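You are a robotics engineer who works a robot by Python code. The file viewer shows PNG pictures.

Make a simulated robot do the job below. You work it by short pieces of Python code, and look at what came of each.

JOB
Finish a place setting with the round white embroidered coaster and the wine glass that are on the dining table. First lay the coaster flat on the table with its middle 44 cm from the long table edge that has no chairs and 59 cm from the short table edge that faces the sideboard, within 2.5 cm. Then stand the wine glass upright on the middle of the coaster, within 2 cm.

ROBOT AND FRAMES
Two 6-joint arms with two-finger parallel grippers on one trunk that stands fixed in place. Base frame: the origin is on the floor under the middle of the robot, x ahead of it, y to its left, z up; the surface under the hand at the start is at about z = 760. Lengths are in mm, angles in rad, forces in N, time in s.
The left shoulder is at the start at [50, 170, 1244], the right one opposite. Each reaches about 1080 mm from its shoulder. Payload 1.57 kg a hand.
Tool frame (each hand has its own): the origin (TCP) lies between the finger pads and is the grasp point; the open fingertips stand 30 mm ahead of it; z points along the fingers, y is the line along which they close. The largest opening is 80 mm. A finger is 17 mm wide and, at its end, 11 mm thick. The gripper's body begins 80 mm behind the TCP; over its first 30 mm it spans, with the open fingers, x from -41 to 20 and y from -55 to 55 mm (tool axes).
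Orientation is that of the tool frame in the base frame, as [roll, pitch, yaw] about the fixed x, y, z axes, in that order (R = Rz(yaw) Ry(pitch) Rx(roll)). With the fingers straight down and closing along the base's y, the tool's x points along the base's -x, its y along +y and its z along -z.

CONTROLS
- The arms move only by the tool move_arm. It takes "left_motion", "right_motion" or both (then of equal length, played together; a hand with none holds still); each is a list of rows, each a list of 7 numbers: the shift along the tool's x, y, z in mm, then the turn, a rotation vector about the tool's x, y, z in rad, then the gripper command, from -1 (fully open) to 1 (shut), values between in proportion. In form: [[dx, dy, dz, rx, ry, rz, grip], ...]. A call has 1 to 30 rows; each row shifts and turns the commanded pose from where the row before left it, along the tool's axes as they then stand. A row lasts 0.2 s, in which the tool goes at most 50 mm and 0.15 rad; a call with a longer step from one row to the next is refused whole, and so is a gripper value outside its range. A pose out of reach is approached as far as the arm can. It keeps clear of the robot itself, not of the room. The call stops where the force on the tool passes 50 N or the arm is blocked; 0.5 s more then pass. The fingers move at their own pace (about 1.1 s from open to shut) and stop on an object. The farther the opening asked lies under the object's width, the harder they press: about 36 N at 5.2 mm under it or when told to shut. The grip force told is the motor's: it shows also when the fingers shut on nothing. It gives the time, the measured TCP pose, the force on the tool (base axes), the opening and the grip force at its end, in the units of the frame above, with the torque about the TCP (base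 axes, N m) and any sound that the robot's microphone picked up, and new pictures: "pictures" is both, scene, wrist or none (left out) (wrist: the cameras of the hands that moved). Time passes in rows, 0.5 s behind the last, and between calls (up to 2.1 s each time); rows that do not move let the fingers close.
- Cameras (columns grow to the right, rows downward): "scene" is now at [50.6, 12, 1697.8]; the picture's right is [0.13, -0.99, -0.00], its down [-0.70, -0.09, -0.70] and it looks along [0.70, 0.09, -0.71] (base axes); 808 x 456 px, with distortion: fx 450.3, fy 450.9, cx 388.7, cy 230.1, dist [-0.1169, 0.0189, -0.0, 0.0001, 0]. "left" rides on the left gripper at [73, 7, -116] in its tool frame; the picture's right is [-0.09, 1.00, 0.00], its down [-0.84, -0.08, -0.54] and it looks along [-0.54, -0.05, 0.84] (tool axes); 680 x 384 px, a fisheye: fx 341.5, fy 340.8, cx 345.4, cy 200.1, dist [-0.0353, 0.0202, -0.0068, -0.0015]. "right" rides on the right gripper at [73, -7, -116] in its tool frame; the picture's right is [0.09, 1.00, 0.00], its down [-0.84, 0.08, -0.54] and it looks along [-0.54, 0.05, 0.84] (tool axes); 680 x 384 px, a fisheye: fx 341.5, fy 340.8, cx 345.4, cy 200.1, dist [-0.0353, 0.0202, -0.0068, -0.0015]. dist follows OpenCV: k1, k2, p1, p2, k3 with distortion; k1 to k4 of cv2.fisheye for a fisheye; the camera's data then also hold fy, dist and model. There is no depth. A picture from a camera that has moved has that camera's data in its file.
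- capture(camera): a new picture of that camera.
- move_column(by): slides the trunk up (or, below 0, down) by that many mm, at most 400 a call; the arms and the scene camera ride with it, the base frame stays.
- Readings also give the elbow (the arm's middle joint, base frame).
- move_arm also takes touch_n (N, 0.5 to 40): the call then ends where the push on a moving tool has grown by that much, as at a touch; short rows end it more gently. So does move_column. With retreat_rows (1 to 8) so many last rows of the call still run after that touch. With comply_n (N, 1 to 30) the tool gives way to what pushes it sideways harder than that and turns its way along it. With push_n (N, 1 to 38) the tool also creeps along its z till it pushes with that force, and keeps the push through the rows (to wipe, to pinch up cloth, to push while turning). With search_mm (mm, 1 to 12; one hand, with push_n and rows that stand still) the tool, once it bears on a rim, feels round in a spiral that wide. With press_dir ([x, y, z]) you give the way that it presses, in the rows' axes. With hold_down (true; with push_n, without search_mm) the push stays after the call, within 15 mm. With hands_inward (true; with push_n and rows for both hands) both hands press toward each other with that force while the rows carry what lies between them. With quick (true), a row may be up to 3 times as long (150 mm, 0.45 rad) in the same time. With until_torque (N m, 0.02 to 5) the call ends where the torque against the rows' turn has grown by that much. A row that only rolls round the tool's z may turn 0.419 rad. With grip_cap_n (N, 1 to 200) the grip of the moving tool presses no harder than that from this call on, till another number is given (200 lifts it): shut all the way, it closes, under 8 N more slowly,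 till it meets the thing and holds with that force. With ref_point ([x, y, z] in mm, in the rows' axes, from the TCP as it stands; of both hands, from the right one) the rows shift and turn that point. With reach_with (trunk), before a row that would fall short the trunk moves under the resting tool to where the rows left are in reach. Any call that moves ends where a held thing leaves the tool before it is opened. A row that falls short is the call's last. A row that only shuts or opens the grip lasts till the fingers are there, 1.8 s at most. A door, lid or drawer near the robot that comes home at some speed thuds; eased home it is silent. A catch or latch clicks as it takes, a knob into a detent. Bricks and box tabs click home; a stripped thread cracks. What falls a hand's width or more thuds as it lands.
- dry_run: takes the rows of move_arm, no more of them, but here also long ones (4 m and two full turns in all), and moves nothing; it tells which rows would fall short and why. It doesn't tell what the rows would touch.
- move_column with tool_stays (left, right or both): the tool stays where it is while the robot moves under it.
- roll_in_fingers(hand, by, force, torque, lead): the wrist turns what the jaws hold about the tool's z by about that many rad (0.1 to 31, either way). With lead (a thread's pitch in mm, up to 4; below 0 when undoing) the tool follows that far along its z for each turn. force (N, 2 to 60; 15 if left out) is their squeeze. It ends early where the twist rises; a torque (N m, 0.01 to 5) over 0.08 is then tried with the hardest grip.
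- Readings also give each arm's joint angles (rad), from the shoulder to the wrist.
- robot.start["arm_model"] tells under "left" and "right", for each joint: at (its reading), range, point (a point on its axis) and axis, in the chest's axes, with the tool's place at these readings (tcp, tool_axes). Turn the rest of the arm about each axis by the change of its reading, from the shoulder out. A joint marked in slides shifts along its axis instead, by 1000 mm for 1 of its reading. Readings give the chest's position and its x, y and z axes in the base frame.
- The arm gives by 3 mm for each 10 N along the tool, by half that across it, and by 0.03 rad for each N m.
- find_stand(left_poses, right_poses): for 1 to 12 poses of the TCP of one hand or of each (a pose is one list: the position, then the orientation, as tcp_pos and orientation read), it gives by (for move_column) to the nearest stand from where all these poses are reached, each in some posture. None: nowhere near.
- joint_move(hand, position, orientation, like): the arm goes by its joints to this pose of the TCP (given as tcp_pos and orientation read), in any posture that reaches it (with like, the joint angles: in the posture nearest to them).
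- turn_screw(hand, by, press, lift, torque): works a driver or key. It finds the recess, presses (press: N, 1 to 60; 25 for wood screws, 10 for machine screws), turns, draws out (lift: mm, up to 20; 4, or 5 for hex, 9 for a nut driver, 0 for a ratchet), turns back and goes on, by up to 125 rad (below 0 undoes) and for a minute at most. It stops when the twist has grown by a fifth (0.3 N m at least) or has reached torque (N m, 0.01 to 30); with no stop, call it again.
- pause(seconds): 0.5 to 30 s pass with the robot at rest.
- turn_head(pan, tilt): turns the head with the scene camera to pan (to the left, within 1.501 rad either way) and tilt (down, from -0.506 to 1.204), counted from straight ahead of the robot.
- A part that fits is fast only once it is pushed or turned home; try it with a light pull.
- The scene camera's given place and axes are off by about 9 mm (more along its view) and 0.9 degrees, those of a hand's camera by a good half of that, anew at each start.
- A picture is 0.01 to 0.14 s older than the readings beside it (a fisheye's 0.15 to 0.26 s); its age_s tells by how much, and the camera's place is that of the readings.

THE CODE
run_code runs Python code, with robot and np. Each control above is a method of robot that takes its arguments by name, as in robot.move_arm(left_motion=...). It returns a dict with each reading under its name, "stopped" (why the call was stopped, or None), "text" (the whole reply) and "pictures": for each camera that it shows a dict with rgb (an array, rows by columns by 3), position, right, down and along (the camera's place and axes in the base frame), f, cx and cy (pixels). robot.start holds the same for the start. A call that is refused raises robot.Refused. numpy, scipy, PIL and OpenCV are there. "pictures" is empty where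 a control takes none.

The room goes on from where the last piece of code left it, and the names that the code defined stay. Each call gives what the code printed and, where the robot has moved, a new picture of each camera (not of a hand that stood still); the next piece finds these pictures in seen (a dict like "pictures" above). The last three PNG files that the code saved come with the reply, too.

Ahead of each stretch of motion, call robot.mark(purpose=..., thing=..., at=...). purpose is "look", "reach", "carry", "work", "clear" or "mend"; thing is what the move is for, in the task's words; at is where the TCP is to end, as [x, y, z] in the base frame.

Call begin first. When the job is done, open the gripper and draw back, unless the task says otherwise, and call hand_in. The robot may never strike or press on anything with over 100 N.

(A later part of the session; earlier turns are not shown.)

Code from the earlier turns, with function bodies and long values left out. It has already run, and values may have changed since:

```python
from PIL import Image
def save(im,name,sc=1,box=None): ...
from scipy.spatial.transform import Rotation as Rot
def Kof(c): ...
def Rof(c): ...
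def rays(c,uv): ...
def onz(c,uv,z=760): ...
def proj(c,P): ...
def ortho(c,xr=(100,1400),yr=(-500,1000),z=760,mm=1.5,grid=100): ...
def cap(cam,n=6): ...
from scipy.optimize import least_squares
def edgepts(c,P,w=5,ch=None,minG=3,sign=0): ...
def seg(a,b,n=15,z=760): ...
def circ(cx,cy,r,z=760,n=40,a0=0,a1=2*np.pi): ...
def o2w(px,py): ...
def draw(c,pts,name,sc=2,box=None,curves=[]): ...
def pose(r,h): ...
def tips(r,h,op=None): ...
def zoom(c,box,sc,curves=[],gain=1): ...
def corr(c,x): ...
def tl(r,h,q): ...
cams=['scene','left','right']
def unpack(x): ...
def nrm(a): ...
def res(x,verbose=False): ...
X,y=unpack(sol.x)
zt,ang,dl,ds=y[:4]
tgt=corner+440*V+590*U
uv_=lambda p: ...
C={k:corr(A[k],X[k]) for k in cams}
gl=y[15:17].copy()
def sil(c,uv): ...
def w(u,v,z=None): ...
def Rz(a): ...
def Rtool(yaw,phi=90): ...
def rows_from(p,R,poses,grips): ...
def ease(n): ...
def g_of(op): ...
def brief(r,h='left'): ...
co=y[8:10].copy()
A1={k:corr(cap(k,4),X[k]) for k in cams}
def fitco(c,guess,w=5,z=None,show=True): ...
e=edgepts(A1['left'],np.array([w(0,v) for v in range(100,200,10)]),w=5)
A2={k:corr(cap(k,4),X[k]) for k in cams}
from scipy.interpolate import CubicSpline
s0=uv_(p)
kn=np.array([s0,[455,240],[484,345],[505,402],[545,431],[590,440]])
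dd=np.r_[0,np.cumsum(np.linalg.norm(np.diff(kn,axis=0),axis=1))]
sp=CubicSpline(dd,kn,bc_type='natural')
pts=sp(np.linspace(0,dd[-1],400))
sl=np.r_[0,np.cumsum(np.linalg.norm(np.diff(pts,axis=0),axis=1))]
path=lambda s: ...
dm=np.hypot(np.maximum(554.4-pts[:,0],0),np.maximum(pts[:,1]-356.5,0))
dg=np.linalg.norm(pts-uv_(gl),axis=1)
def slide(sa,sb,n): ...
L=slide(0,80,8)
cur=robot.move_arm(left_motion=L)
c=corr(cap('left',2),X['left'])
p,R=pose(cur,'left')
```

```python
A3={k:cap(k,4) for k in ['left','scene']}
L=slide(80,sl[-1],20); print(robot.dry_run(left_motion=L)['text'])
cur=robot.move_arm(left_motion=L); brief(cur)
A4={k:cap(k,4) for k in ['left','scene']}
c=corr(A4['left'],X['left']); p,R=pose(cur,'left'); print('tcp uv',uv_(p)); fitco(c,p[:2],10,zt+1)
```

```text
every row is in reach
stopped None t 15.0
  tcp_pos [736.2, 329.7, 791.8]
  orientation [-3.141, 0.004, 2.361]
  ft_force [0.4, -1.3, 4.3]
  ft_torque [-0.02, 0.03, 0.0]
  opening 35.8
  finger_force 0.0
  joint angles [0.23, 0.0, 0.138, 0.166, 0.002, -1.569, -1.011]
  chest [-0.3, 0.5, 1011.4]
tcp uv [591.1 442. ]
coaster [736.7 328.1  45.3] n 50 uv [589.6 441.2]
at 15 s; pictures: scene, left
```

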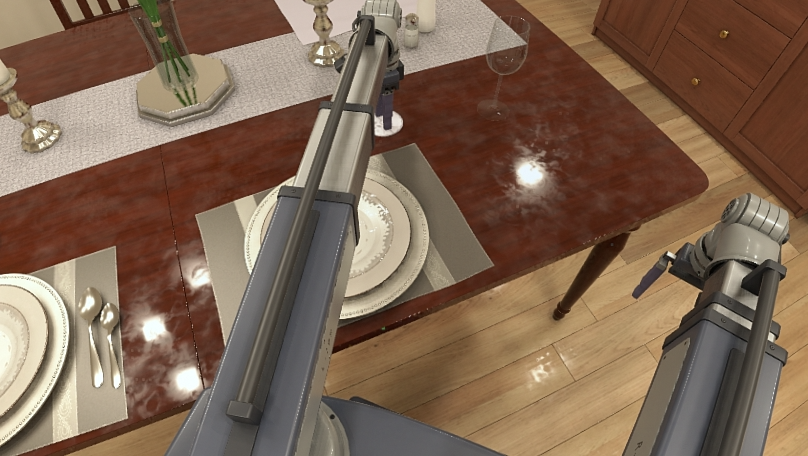

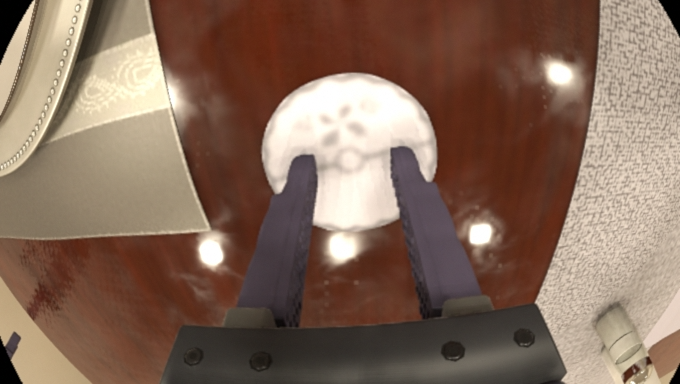

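```python
def chk(c,us,vs,z):
    e=edgepts(c,np.array([w(u,0) for u in us]),w=4); a=np.array([uv_(q)[1] for q in onz(c,e,z)]) if len(e) else []
    e=edgepts(c,np.array([w(0,v) for v in vs]),w=4); b=np.array([uv_(q)[0] for q in onz(c,e,z)]) if len(e) else []
    print(' long v',a,'\n short u',b)
S4=corr(A4['scene'],X['scene'])
chk(S4,range(60,700,50),range(60,700,50),zt-2)
chk(A1['scene'],range(60,500,50),range(60,400,50),zt-2)
# plate rims: fit circles in two scene views at different heights + hand camera
Image.fromarray(zoom(S4,(230,150,450,330),5,[])).save('a.png')
Image.fromarray(zoom(corr(A3['left'],X['left']),(500,210,680,384),6,[circ(*gl,38,zt+1),np.array([[*gl,zt+h] for h in range(0,220,10)])])).save('b.png')
Image.fromarray(zoom(S4,(460,5,550,130),8,[circ(*gl,38,zt+1),np.array([[*gl,zt+h] for h in range(0,220,10)]),circ(*gl,34,968)],1.3)).save('c.png')
```

```text
long v [ 4.3  4.1 -5.3 -5.5 -5.7 -6.4 -6.1] 
 short u [-5.1 -4.6 -4.3 -4.2 -3.5 -3.  -2.8 -2.5 -2.1 -1.1 -1.2 -0.8 -0.3]
 long v [ 2.6 -4.1 -4.1  2.8 -4.8 -5.3 -5.3 -5.8 -5.6] 
 short u [-1.9 -1.2 -1.  -1.  -0.4 -0.3  0.3]
at 15 s; pictures: a.png, b.png, c.png
```

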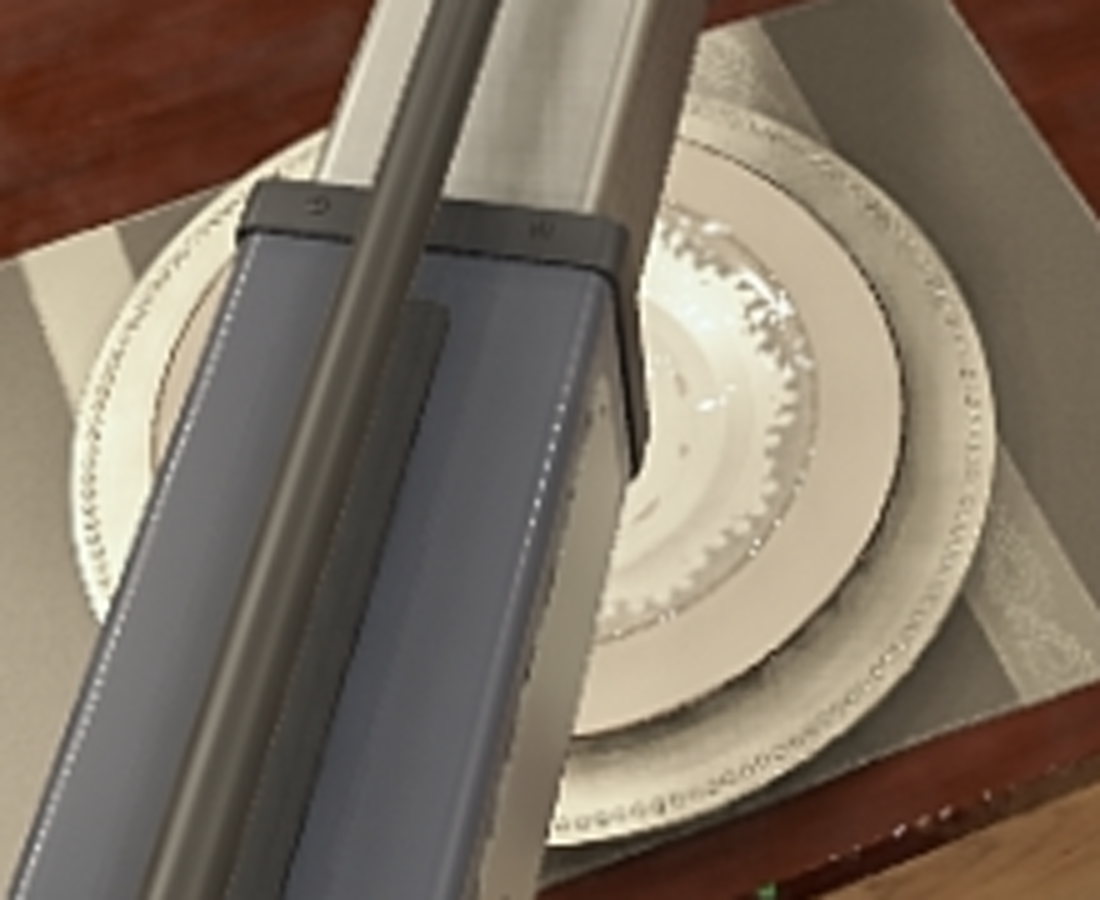

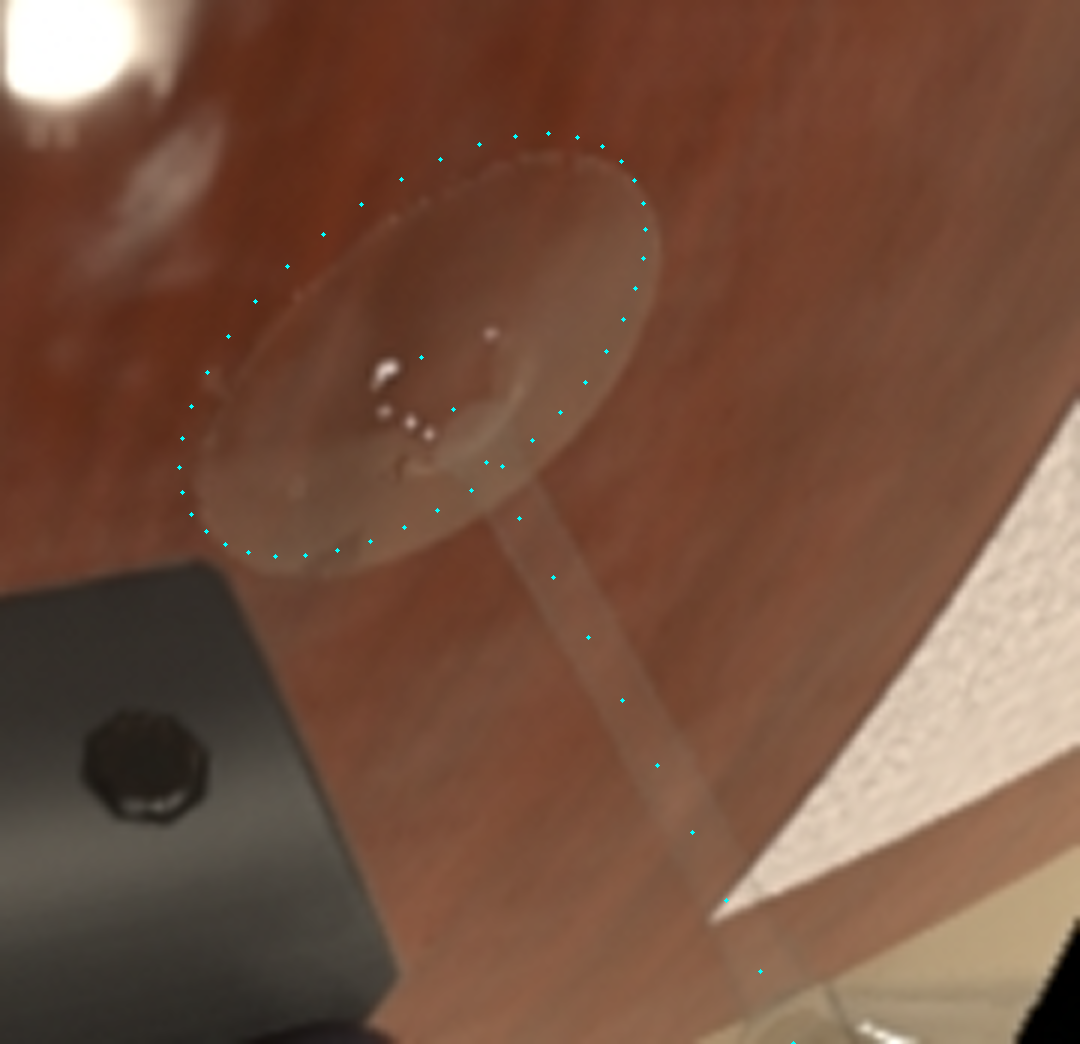

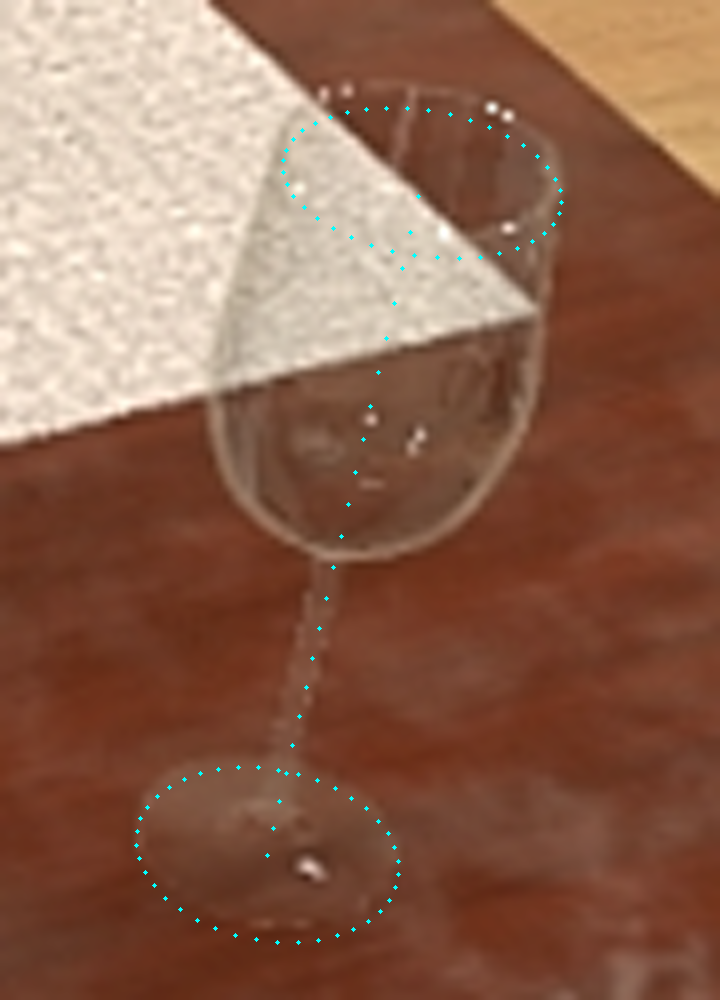

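```python
L3=corr(A3['left'],X['left'])
obs=[(L3,np.array([(512,497),(585,635),(655,760),(790,990)])/6-.5+[500,210]),(S4,np.array([(325,575),(305,660),(285,750)])/8-.5+[460,5]),(C['left'],np.array([(470,300),(447,385)])/5-.5+[210,90])]
def lres(g,obs):
    out=[]
    for c,uv in obs:
        for d in rays(c,uv):
            dn=d[:2]/np.linalg.norm(d[:2]); q=g-c['position'][:2]; out.append(dn[0]*q[1]-dn[1]*q[0])
    return np.array(out)
r_=least_squares(lres,gl,args=(obs,)); print('stem',r_.x,r_.fun)
foot=np.array([(297,295),(410,205),(540,155),(600,162),(660,250),(625,380),(540,475),(420,550),(310,575),(205,510),(215,400)])/6-.5+[500,210]
for z in (755,758,760,762):
    W=onz(L3,foot,z)[:,:2]; q=least_squares(lambda p:np.hypot(*(W-p[:2]).T)-p[2],[*gl,38]); print(z,q.x)
# plate rim
pl=np.array([(700,100),(850,170),(960,300),(997,440),(950,610),(800,770),(600,843),(100,615),(70,480),(130,290),(300,145)])/5-.5+[230,150]
for z in (770,780,790):
    W=onz(S4,pl,z)[:,:2]; q=least_squares(lambda p:np.hypot(*(W-p[:2]).T)-p[2],[430,290,160]); 
    W2=onz(corr(A4['left'],X['left']),[(87,3),(72,70),(47,130),(10,173)],z)[:,:2]
    print('plate',z,q.x,uv_(q.x),np.hypot(*(W2-q.x[:2]).T)-q.x[2])
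```

```text
stem [865.8 114.1] [ 0.3  1.   0.8 -1.2 -0.2 -0.3 -0.1 -0.2 -0.1]
755 [879.3 113.2  39.4]
758 [874.5 113.4  38.6]
760 [871.3 113.6  38.1]
762 [868.  113.7  37.6]
plate 770 [419.6 293.4 166.9] [789.1 192.2] [-7.2 -2.5 -1.2  2.5]
plate 780 [413.8 289.5 164.4] [790.5 185.5] [10.1 12.9 10.4  5.4]
plate 790 [408.1 285.7 161.9] [791.8 178.7] [27.6 28.8 23.6 11.9]
at 15 s; pictures: none, as the robot has not moved
```

```python
gl=np.array([869.,114.]); zT=757.5; PHI=30; AH=15; YG=20
SH=np.array([49.2,170.])
def dirh(a): return np.array([np.cos(np.radians(a)),np.sin(np.radians(a))])
def joints(p,R):
    wc=p-220*R[:,2]; a=np.arctan2(wc[1]-SH[1],wc[0]-SH[0]); return np.degrees(a),np.linalg.norm(wc[:2]-SH),wc
def gpts(p,R,op):
    q=[[x,s*yy,z] for s in(-1,1) for x in(-9,9) for yy in (op/2,op/2+14) for z in range(-80,31,10)]+[[x,yy,z] for x in(-41,-10,20) for yy in range(-55,56,11) for z in(-80,-95,-110)]
    return p+np.array(q,float)@R.T
def glass_clear(P,g):
    hh=np.array([0,4,12,30,70,100,110,120,135,160,190,220]); rr=np.array([39,38,10,4,4,7,18,29,38,43,40,34])
    H=np.linspace(0,220,111); Rr=np.interp(H,hh,rr); d=np.hypot(*(P[:,:2]-g).T)
    return np.min(np.hypot(np.maximum(d[:,None]-Rr[None],0),(P[:,2]-zT)[:,None]-H[None]))
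p,R=pose(cur,'left'); zw=p[2]+220+15
pre=gl-dirh(YG)*(AH*np.cos(np.radians(PHI))+80)
n=16; e=ease(n); poses=[]
p0=np.r_[p[:2],zw-220]; ctrl=np.array([735,170.])
for s in e:
    ph=90+(PHI-90)*s; Q=Rtool(-45+(YG+45)*s,ph); xy=(1-s)**2*p0[:2]+2*s*(1-s)*ctrl+s*s*pre
    poses.append((np.r_[xy,zw+220*Q[2,2]],Q))
gr=[0.1+(g_of(56)-0.1)*s for s in e]
for (q,Q),g in zip(poses,gr): print(q,np.array(joints(q,Q)[:2]),'clear %.0f'%glass_clear(gpts(q,Q,40*(1-g)),gl),'cam',q+Q@[73,7,-116])
Lt=rows_from(p0,Rtool(-45),poses,gr); print(np.abs(Lt).max(0).tolist(),np.linalg.norm(np.array(Lt)[:,3:6],axis=1).max())
robot.mark(purpose="clear",thing="round white embroidered coaster",at=p0.tolist())
cur=robot.move_column(by=15); brief(cur)
d=robot.dry_run(left_motion=Lt)['text']; print(d)
c=corr(cap('left',2),X['left']); fitco(c,p[:2],8,zt+1)
```

```text
[736.2 326.4 806.8] [ 13.  703.3] clear 161 cam [687.9 383.3 922. ]
[736.2 316.9 807. ] [ 12.7 697.1] clear 156 cam [683.4 374.5 919.8]
[736.4 302.1 807.7] [ 12.2 686.9] clear 147 cam [676.2 360.3 916.5]
[736.9 283.  809.6] [ 11.4 672.6] clear 136 cam [667.1 340.8 912.6]
[738.1 260.9 813. ] [ 10.3 654.7] clear 124 cam [656.7 316.4 908.5]
[740.1 236.9 818.5] [  8.7 634. ] clear 113 cam [646.4 287.7 904.9]
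[743.1 212.2 826.3] [  6.7 612.3] clear 102 cam [637.1 255.5 902. ]
[747.  188.  836.3] [  4.  591.8] clear 92 cam [630.1 221.  900.2]
[751.7 165.  848.2] [  0.9 574.9] clear 84 cam [626.3 185.9 899.7]
[757.1 144.1 861.4] [ -2.6 563.5] clear 65 cam [625.8 151.8 900.5]
[762.9 125.8 875. ] [ -6.  558.2] clear 50 cam [628.5 120.5 902.2]
[768.6 110.4 888.1] [ -9.2 558.6] clear 37 cam [633.4  93.3 904.6]
[773.8  98.3 899.7] [-11.9 562.6] clear 31 cam [639.4  71.3 907.1]
[777.9  89.4 908.8] [-13.9 568. ] clear 28 cam [645.   55.2 909.4]
[780.7  84.  914.7] [-15.  572.4] clear 27 cam [649.   45.3 911. ]
[781.6  82.2 916.8] [-15.5 574.1] clear 27 cam [650.5  41.9 911.6]
[14.777363847146308, 21.736189652701892, 6.378695127732547, 0.06713943200918118, 0.09980867101542364, 0.09720453410982882, 0.3999999999999999] 0.1472604068130761
stopped None t 15.7
  tcp_pos [735.0, 330.3, 805.8]
  orientation [3.14, 0.003, 2.361]
  ft_force [-0.8, -0.5, 0.2]
  ft_torque [-0.01, 0.02, -0.01]
  opening 35.8
  finger_force 0.0
  joint angles [0.229, 0.0, 0.138, 0.166, 0.0, -1.569, -1.009]
  chest [0.9, 0.7, 1027.2]
every row is in reach
coaster [737.1 327.1  45.4] n 51 uv [588.6 440.7]
at 16 s; pictures: scene, right, left
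```

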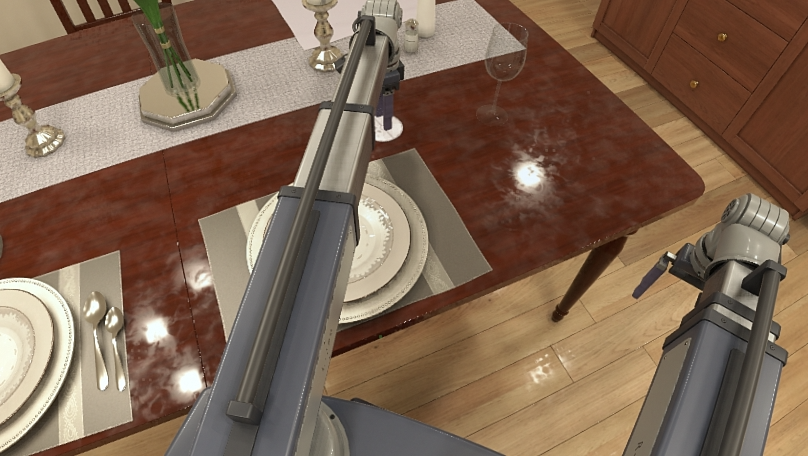

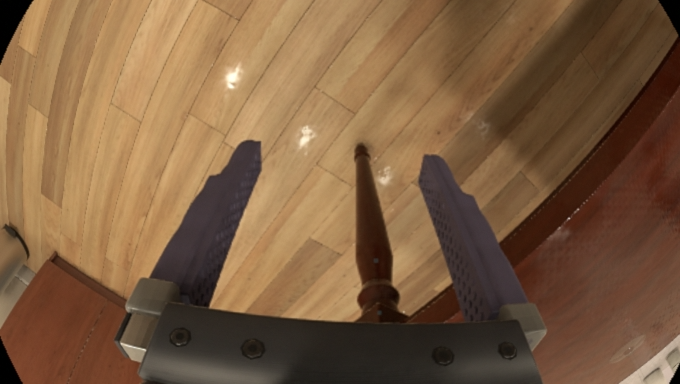

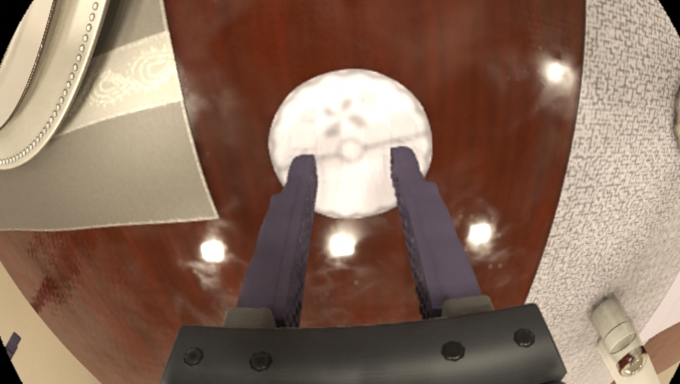

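```python
pre=gl-dirh(YG)*(AH*np.cos(np.radians(PHI))+88)
n=18; poses=[]; e=ease(n); ctrl=np.array([725,170.])
for s in e:
    ph=90+(PHI-90)*s; Q=Rtool(-45+(YG+45)*s,ph); xy=(1-s)**2*p0[:2]+2*s*(1-s)*ctrl+s*s*pre
    poses.append((np.r_[xy,zw+220*Q[2,2]],Q))
gr=[0.1+(g_of(56)-0.1)*s for s in e]
Lt=rows_from(p0,Rtool(-45),poses,gr); d=robot.dry_run(left_motion=Lt)['text']; print(d)
if 'every row' in d:
    robot.mark(purpose="reach",thing="wine glass",at=[*(gl-dirh(YG)*13),zT+72])
    cur=robot.move_arm(left_motion=Lt); brief(cur); print(poses[-1][0],Rot.from_matrix(poses[-1][1]).as_euler('xyz').round(3).tolist())
    A5={k:corr(cap(k,4),X[k]) for k in ['left','scene']}
    Image.fromarray(zoom(A5['left'],(200,20,500,340),3,[circ(*gl,38,760),np.array([[*gl,zT+h] for h in range(0,220,10)])])).save('a.png')
    Image.fromarray(zoom(A5['scene'],(350,10,570,200),5)).save('b.png')
```

```text
every row is in reach
stopped None t 20.1
  tcp_pos [773.9, 79.3, 915.8]
  orientation [-3.138, 1.046, -2.792]
  ft_force [-0.6, -0.2, 0.5]
  ft_torque [0.0, 0.01, 0.0]
  opening 54.6
  finger_force 0.1
  joint angles [-0.279, 0.0, 0.07, 0.096, -0.796, -0.794, 0.97]
  chest [0.8, 0.2, 1026.9]
[774.1  79.5 916.8] [-3.142, 1.047, -2.793]
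at 20 s; pictures: scene, left, a.png, b.png
```

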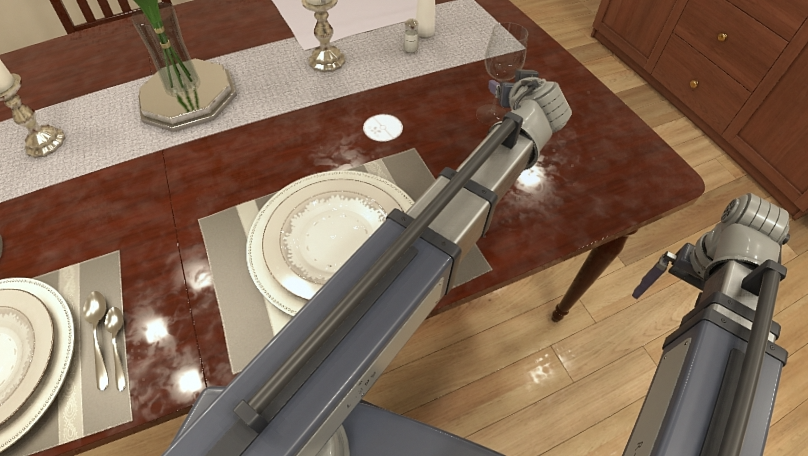

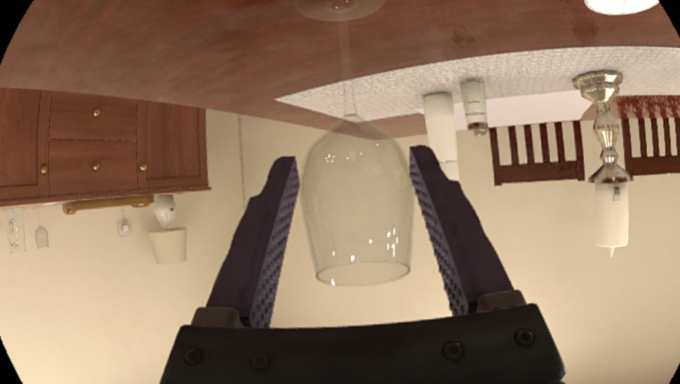

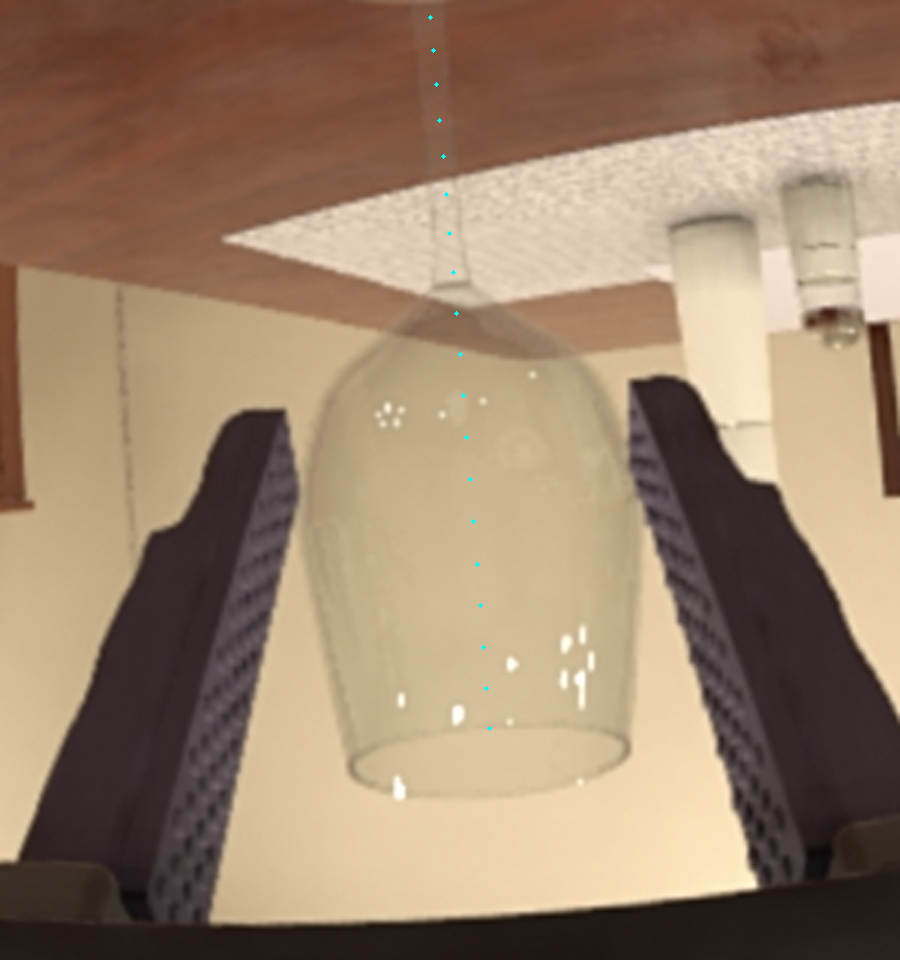

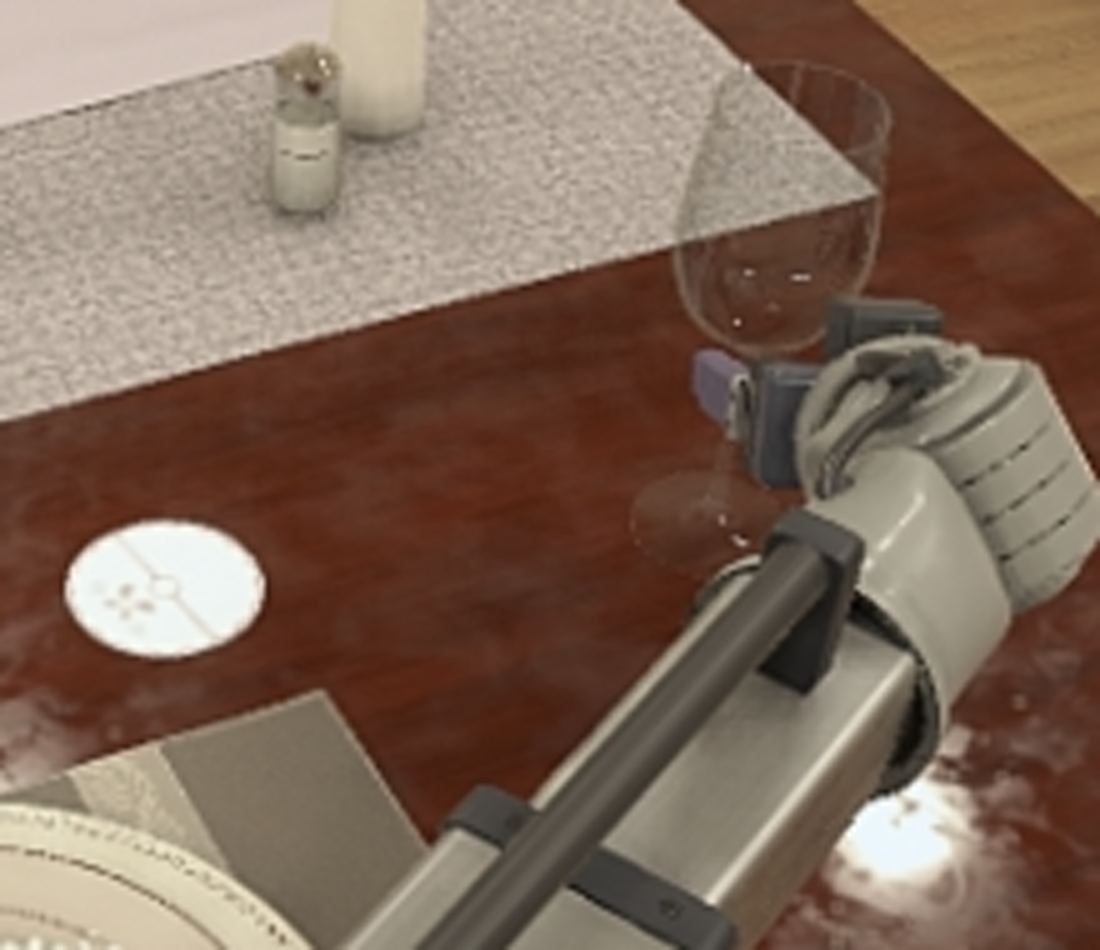

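```python
cs=fitco(A5['scene'],tgt,3,zt+3)
cur=robot.move_column(by=-83); brief(cur); print(cur['right_ft_force'])
A6={k:corr(cap(k,6),X[k]) for k in ['left','scene']}
Image.fromarray(zoom(A6['left'],(250,60,460,340),4,[circ(*gl,38,760),np.array([[*gl,zT+h] for h in range(0,220,10)])],1.3)).save('a.png')
```

```text
coaster [738.3 333.5  44.4] n 60 uv [592.3 446.1]
stopped the arm was blocked (the scanner: something stands in the trunk's way); the commanded pose is now the measured one t 22.6
  tcp_pos [773.7, 79.0, 856.2]
  orientation [-3.138, 1.046, -2.792]
  ft_force [0.0, -1.0, -0.3]
  ft_torque [0.0, 0.0, 0.01]
  opening 54.6
  finger_force 0.1
  joint angles [-0.279, 0.0, 0.072, 0.096, -0.794, -0.794, 0.969]
  chest [0.7, -0.6, 968.2]
[-0.7, -0.2, -0.3]
at 23 s; pictures: scene, right, left, a.png
```

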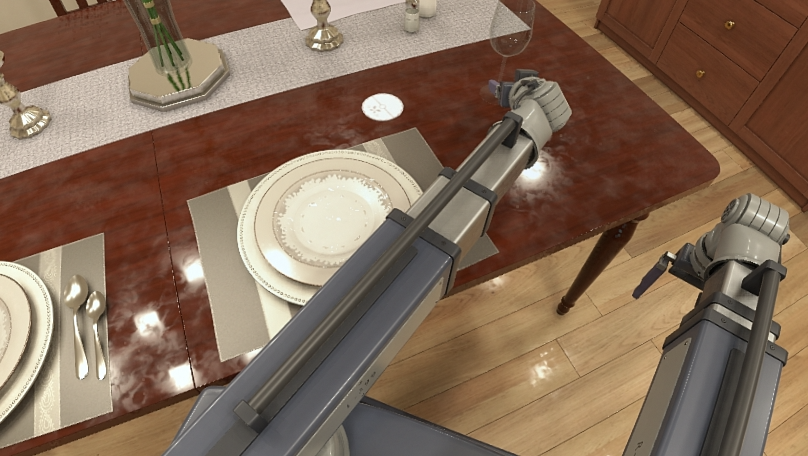

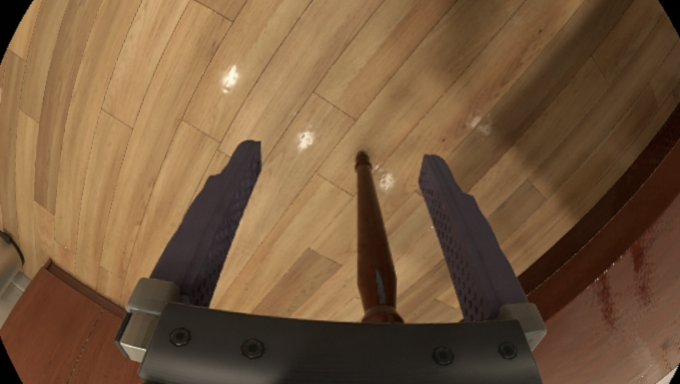

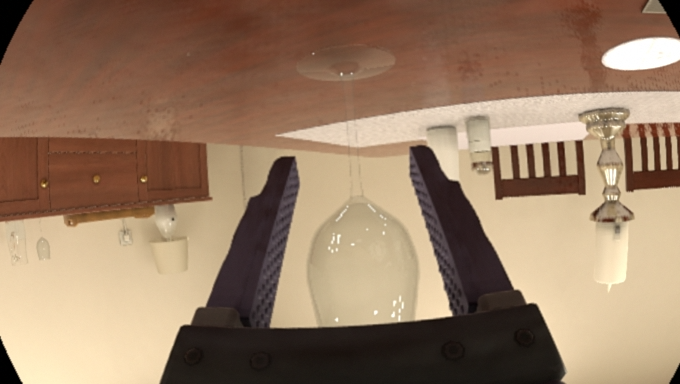

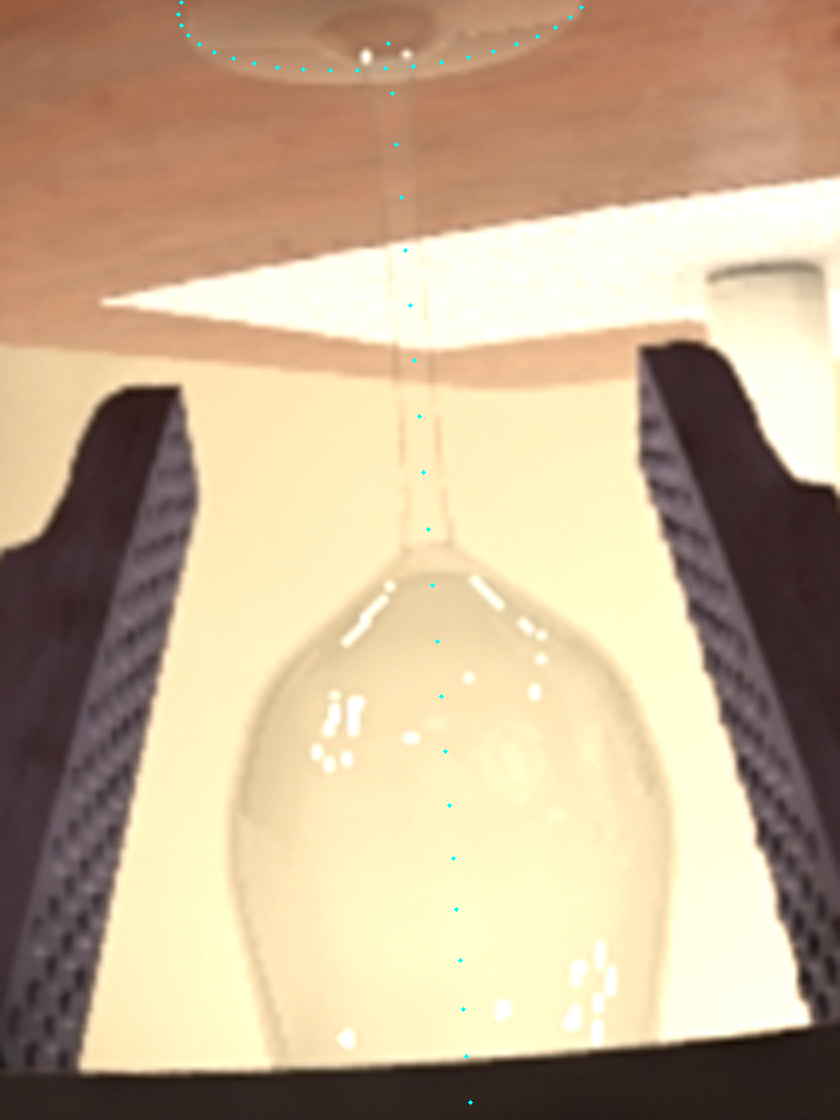

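```python
print(cur['text'])
def tri(obs):
    M=np.zeros((3,3));b=np.zeros(3)
    for c,uv in obs:
        d=rays(c,[uv])[0]; Pm=np.eye(3)-np.outer(d,d); M+=Pm; b+=Pm@c['position']
    return np.linalg.solve(M,b)
j5=np.array([452,287])/3-.5+[200,20]; j6=np.array([429,546])/4-.5+[250,60]
print('junction',tri([(A5['left'],j5),(A6['left'],j6)]))
o6=(A6['left'],np.array([(393,100),(407,290),(419,440),(429,546),(453,850)])/4-.5+[250,60])
o5=(A5['left'],np.array([(432,30),(446,200),(452,287),(490,760)])/3-.5+[200,20])
r_=least_squares(lres,gl,args=(obs+[o5,o6],)); print('stem',r_.x,r_.fun)
r_=least_squares(lres,gl,args=([o5,o6,obs[0]],)); print('stem',r_.x,r_.fun)
gl=np.array([869.,114.]); 
for uv in [(230,850),(675,850),(255,720),(635,700),(300,640),(570,630),(400,445),(440,440),(402,500),(448,500),(390,270),(425,270)]:
    d=rays(A6['left'],[np.array(uv)/4-.5+[250,60]])[0]; pc=A6['left']['position']; t=((gl-pc[:2])@d[:2])/(d[:2]@d[:2]); q=pc+t*d; print('h %.0f r %.1f'%(q[2]-zT,np.hypot(*(q[:2]-gl))))
Image.fromarray(zoom(A6['left'],(280,30,410,100),8,[circ(*gl,38,760)],1.3)).save('a.png')
Image.fromarray(zoom(A6['scene'],(460,40,600,160),7,[],1.3)).save('b.png')
```

```text
t: 22.6
left_tcp_pos: [773.7, 79.0, 856.2]
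left_orientation: [-3.138, 1.046, -2.792]
left_ft_force: [0.0, -1.0, -0.3]
left_ft_torque: [0.0, 0.0, 0.01]
left_opening: 54.6
left_finger_force: 0.1
left_joint angles: [-0.279, 0.0, 0.072, 0.096, -0.794, -0.794, 0.969]
left_elbow: [500.7, 39.6, 969.6]
right_tcp_pos: [490.0, -281.1, 746.3]
right_orientation: [3.138, -0.001, 2.895]
right_ft_force: [-0.7, -0.2, -0.3]
right_ft_torque: [0.01, 0.04, 0.01]
right_opening: 80.0
right_finger_force: 0.1
right_joint angles: [0.248, 0.0, 0.012, 0.042, 0.003, -1.571, -0.002]
right_elbow: [394.4, -253.7, 968.6]
trunk travel left (down, up): [-472.0, 498.0]
chest position: [0.7, -0.6, 968.2]
chest axes: [[1.0, 0.0, -0.0003], [0.0, 1.0, 0.0003], [0.0003, -0.0003, 1.0]]
head pan, tilt: [0.398, 0.951]
stops so far: 1
stopped: the arm was blocked (the scanner: something stands in the trunk's way); the commanded pose is now the measured one
junction [871.1 114.4 860.5]
stem [868.3 113.7] [ 0.   0.8  0.6 -1.5 -0.8 -0.9 -0.7  0.4  0.5 -0.1  0.2  0.5  0.4 -0.   0.4  0.4  0.1 -0.1]
stem [868.8 113.7] [-0.3  0.   0.4  0.2 -0.2  0.2  0.2 -0.1 -0.3  0.   0.8  0.6 -1.5]
h 154 r 40.0
h 160 r 40.3
h 131 r 33.3
h 133 r 34.4
h 118 r 24.2
h 120 r 23.7
h 85 r 3.8
h 84 r 3.3
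h 94 r 4.2
h 95 r 3.9
h 53 r 3.1
h 54 r 3.1
at 23 s; pictures: a.png, b.png
```

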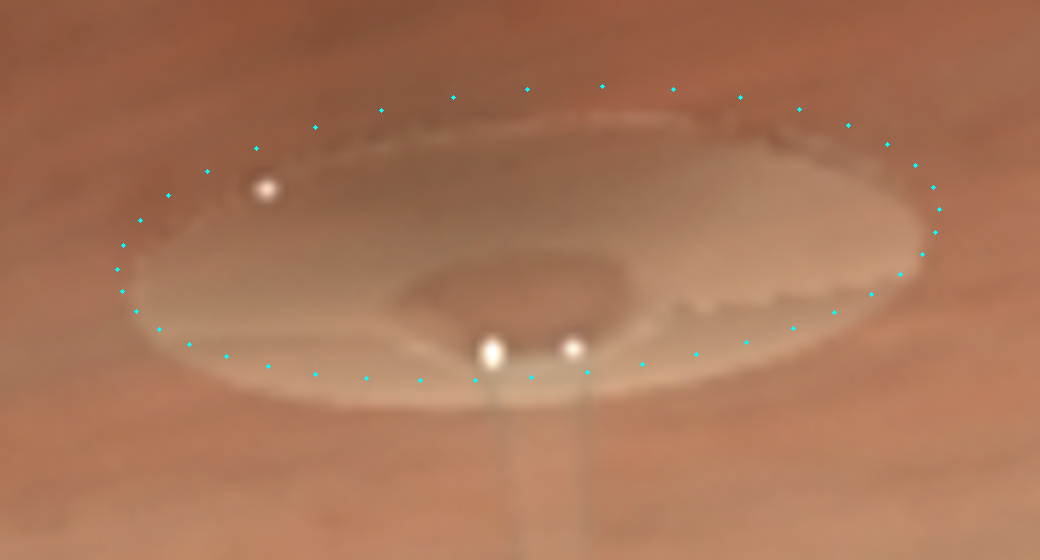

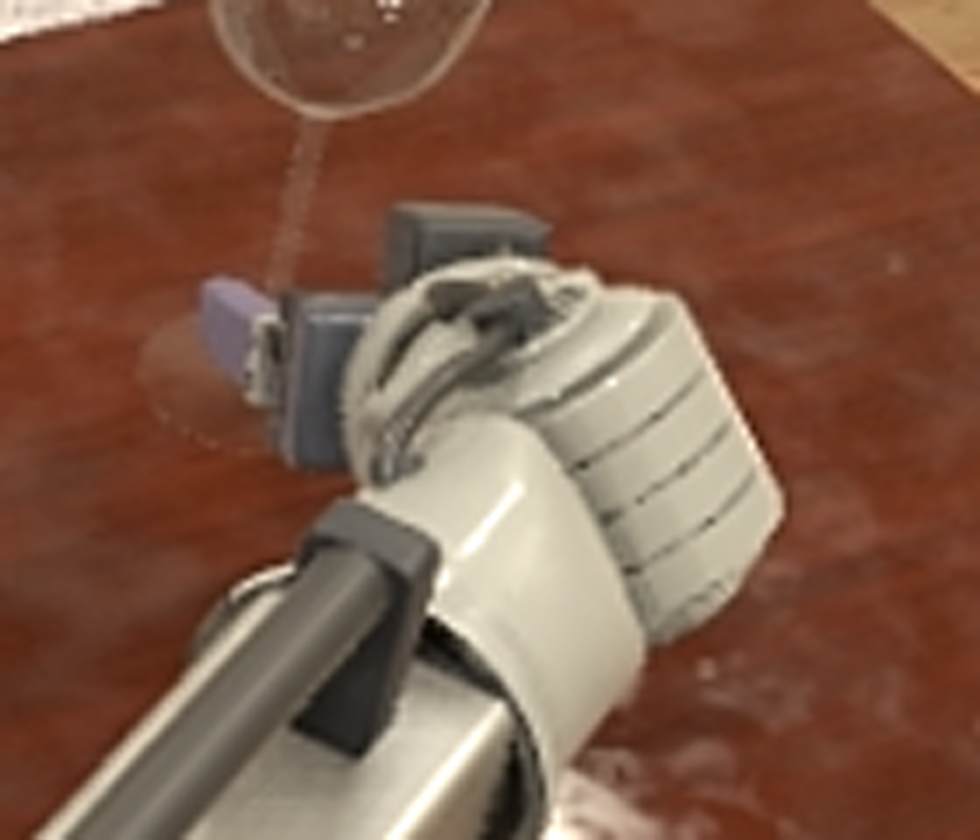

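```python
gl=np.array([869.5,114.]); AH=16; PHI2=34.3
p,R=pose(cur,'left'); R=Rtool(YG,30); zw=p[2]+110
gp=gl-dirh(YG)*AH*np.cos(np.radians(PHI2)); n=10; e=ease(n); poses=[]
for s in e:
    ph=30+(PHI2-30)*min(1,s/0.6); Q=Rtool(YG,ph); poses.append((np.r_[p[:2]+(gp-p[:2])*s,zw+220*Q[2,2]],Q))
gr=[g_of(56+(30-56)*s) for s in e]
print([round(glass_clear(gpts(q,Q,40*(1-g)),gl)) for (q,Q),g in zip(poses,gr)],poses[-1][0])
Lt=rows_from(p,R,poses,gr); d=robot.dry_run(left_motion=Lt)['text']; print(d)
if 'every row' in d:
    robot.mark(purpose="reach",thing="wine glass",at=poses[-1][0].tolist())
    cur=robot.move_arm(left_motion=Lt); brief(cur)
    A7={k:corr(cap(k,4),X[k]) for k in ['left','scene']}
    p,R=pose(cur,'left'); print('stem point',p+R[:,2]*AH)
    Image.fromarray(zoom(A7['left'],(230,0,480,340),3,[circ(*gl,38,761),np.array([[*gl,zT+h] for h in range(0,220,10)])],1.2)).save('a.png')
```

```text
[54, 50, 45, 40, 30, 20, 13, 11, 10, 9] [857.1 109.5 842.2]
every row is in reach
stopped None t 25.2
  tcp_pos [856.9, 109.8, 842.6]
  orientation [3.141, 0.972, -2.789]
  ft_force [-0.2, -0.3, 0.5]
  ft_torque [0.03, -0.03, 0.0]
  opening 35.3
  finger_force 0.0
  joint angles [-0.19, 0.0, 0.112, 0.136, -0.646, -0.782, 0.817]
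  chest [0.8, -0.6, 968.3]
stem point [869.3 114.4 833.6]
at 25 s; pictures: scene, left, a.png
```

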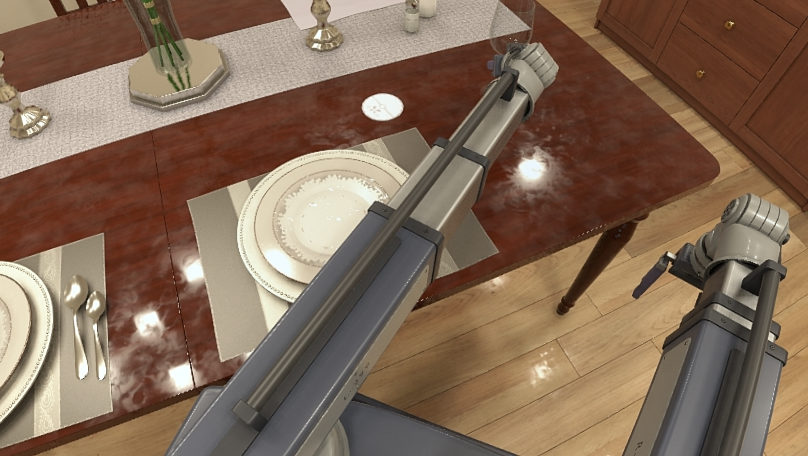

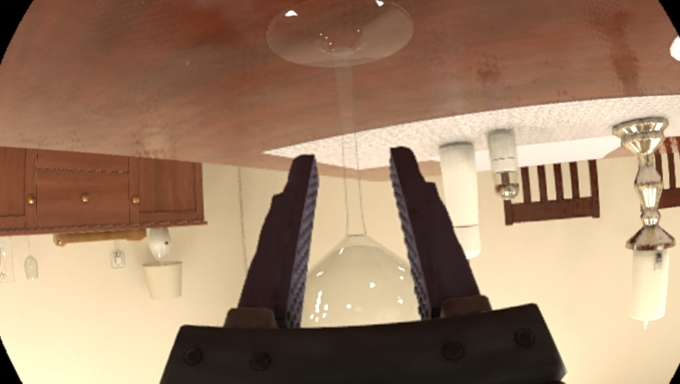

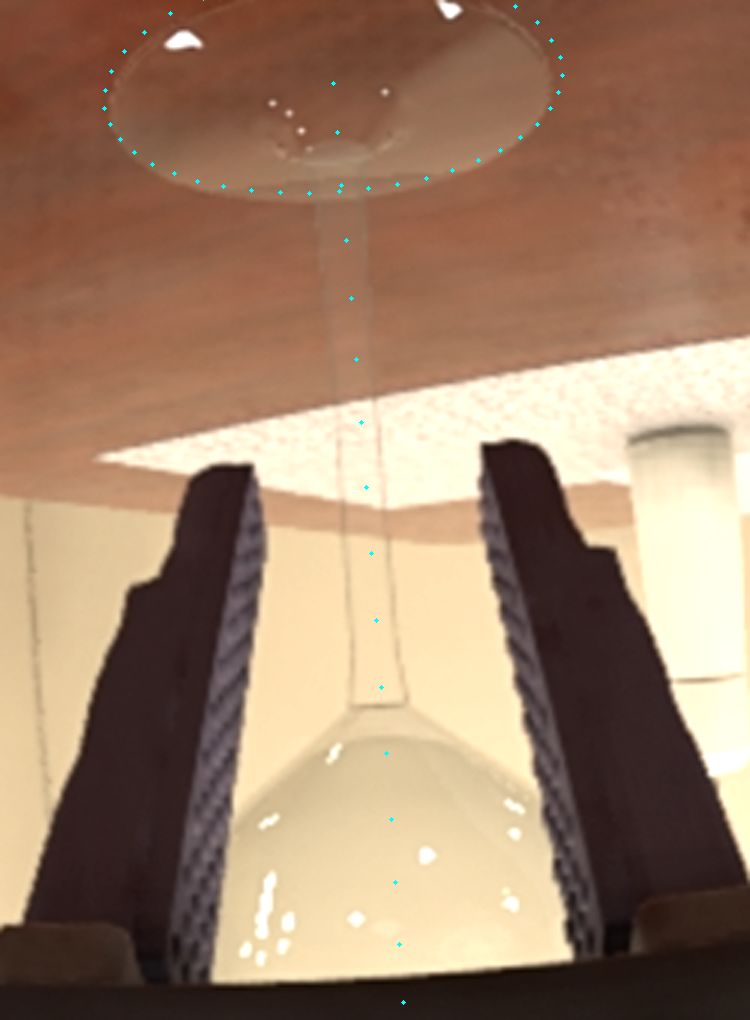

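```python
j7=np.array([379,706])/3-.5+[230,0]
J=tri([(A5['left'],j5),(A6['left'],j6),(A7['left'],j7)]); print('junction',J,'stem in tool',R.T@(np.r_[J[:2],833.6]-p))
robot.mark(purpose="reach",thing="wine glass",at=p.tolist())
cur=robot.move_arm(left_motion=[[0,0,0,0,0,0,1]],grip_cap_n=22); brief(cur); print(cur['text'][-300:])
```

```text
junction [871.5 114.4 860.5] stem in tool [-1.2 -0.8 17.7]
stopped None t 26.8
  tcp_pos [856.7, 110.1, 842.5]
  orientation [3.14, 0.973, -2.793]
  ft_force [0.3, 0.8, 2.4]
  ft_torque [0.0, 0.01, 0.0]
  opening 6.6
  finger_force 29.8
  joint angles [-0.19, 0.0, 0.112, 0.136, -0.646, -0.784, 0.815]
  chest [0.7, -0.6, 968.3]
t_elbow: [394.4, -253.7, 968.6]
left joints allow a turn about the tool's z of: [3.84, -2.094]
trunk travel left (down, up): [-472.0, 498.0]
chest position: [0.7, -0.6, 968.3]
chest axes: [[1.0, 0.0, -0.0003], [0.0, 1.0, 0.0003], [0.0003, -0.0003, 1.0]]
head pan, tilt: [0.398, 0.951]
stops so far: 1
at 27 s; pictures: scene, left
```

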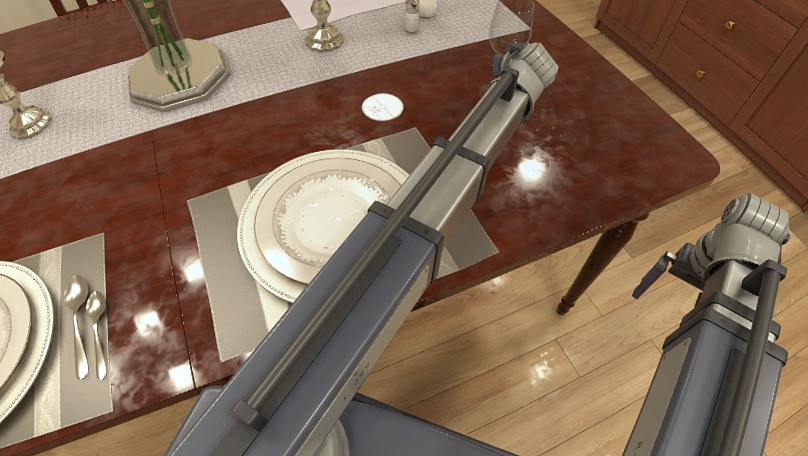

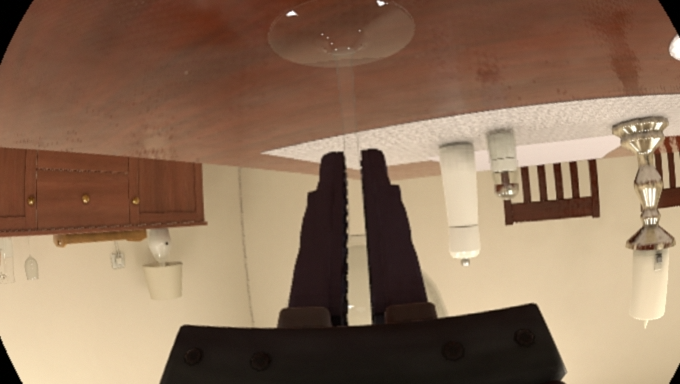

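```python
G0=cap('left',4); pg,Rg=pose(cur,'left')
coN=np.array([736.5,328.5])
robot.mark(purpose="carry",thing="wine glass",at=[*(coN-dirh(40)*14.6),846])
cur=robot.move_column(by=30); brief(cur)
G1=cap('left',4)
Image.fromarray(np.vstack([zoom(G0,(240,0,450,110),5,[],1.3),zoom(G1,(240,0,450,110),5,[],1.3)])).save('a.png')
```

```text
stopped None t 27.8
  tcp_pos [857.2, 110.0, 872.4]
  orientation [3.14, 0.975, -2.793]
  ft_force [-0.3, 0.1, -2.0]
  ft_torque [-0.01, -0.02, -0.03]
  opening 6.6
  finger_force 30.1
  joint angles [-0.19, 0.0, 0.112, 0.136, -0.648, -0.784, 0.819]
  chest [0.6, 0.4, 996.2]
at 28 s; pictures: scene, right, left, a.png
```

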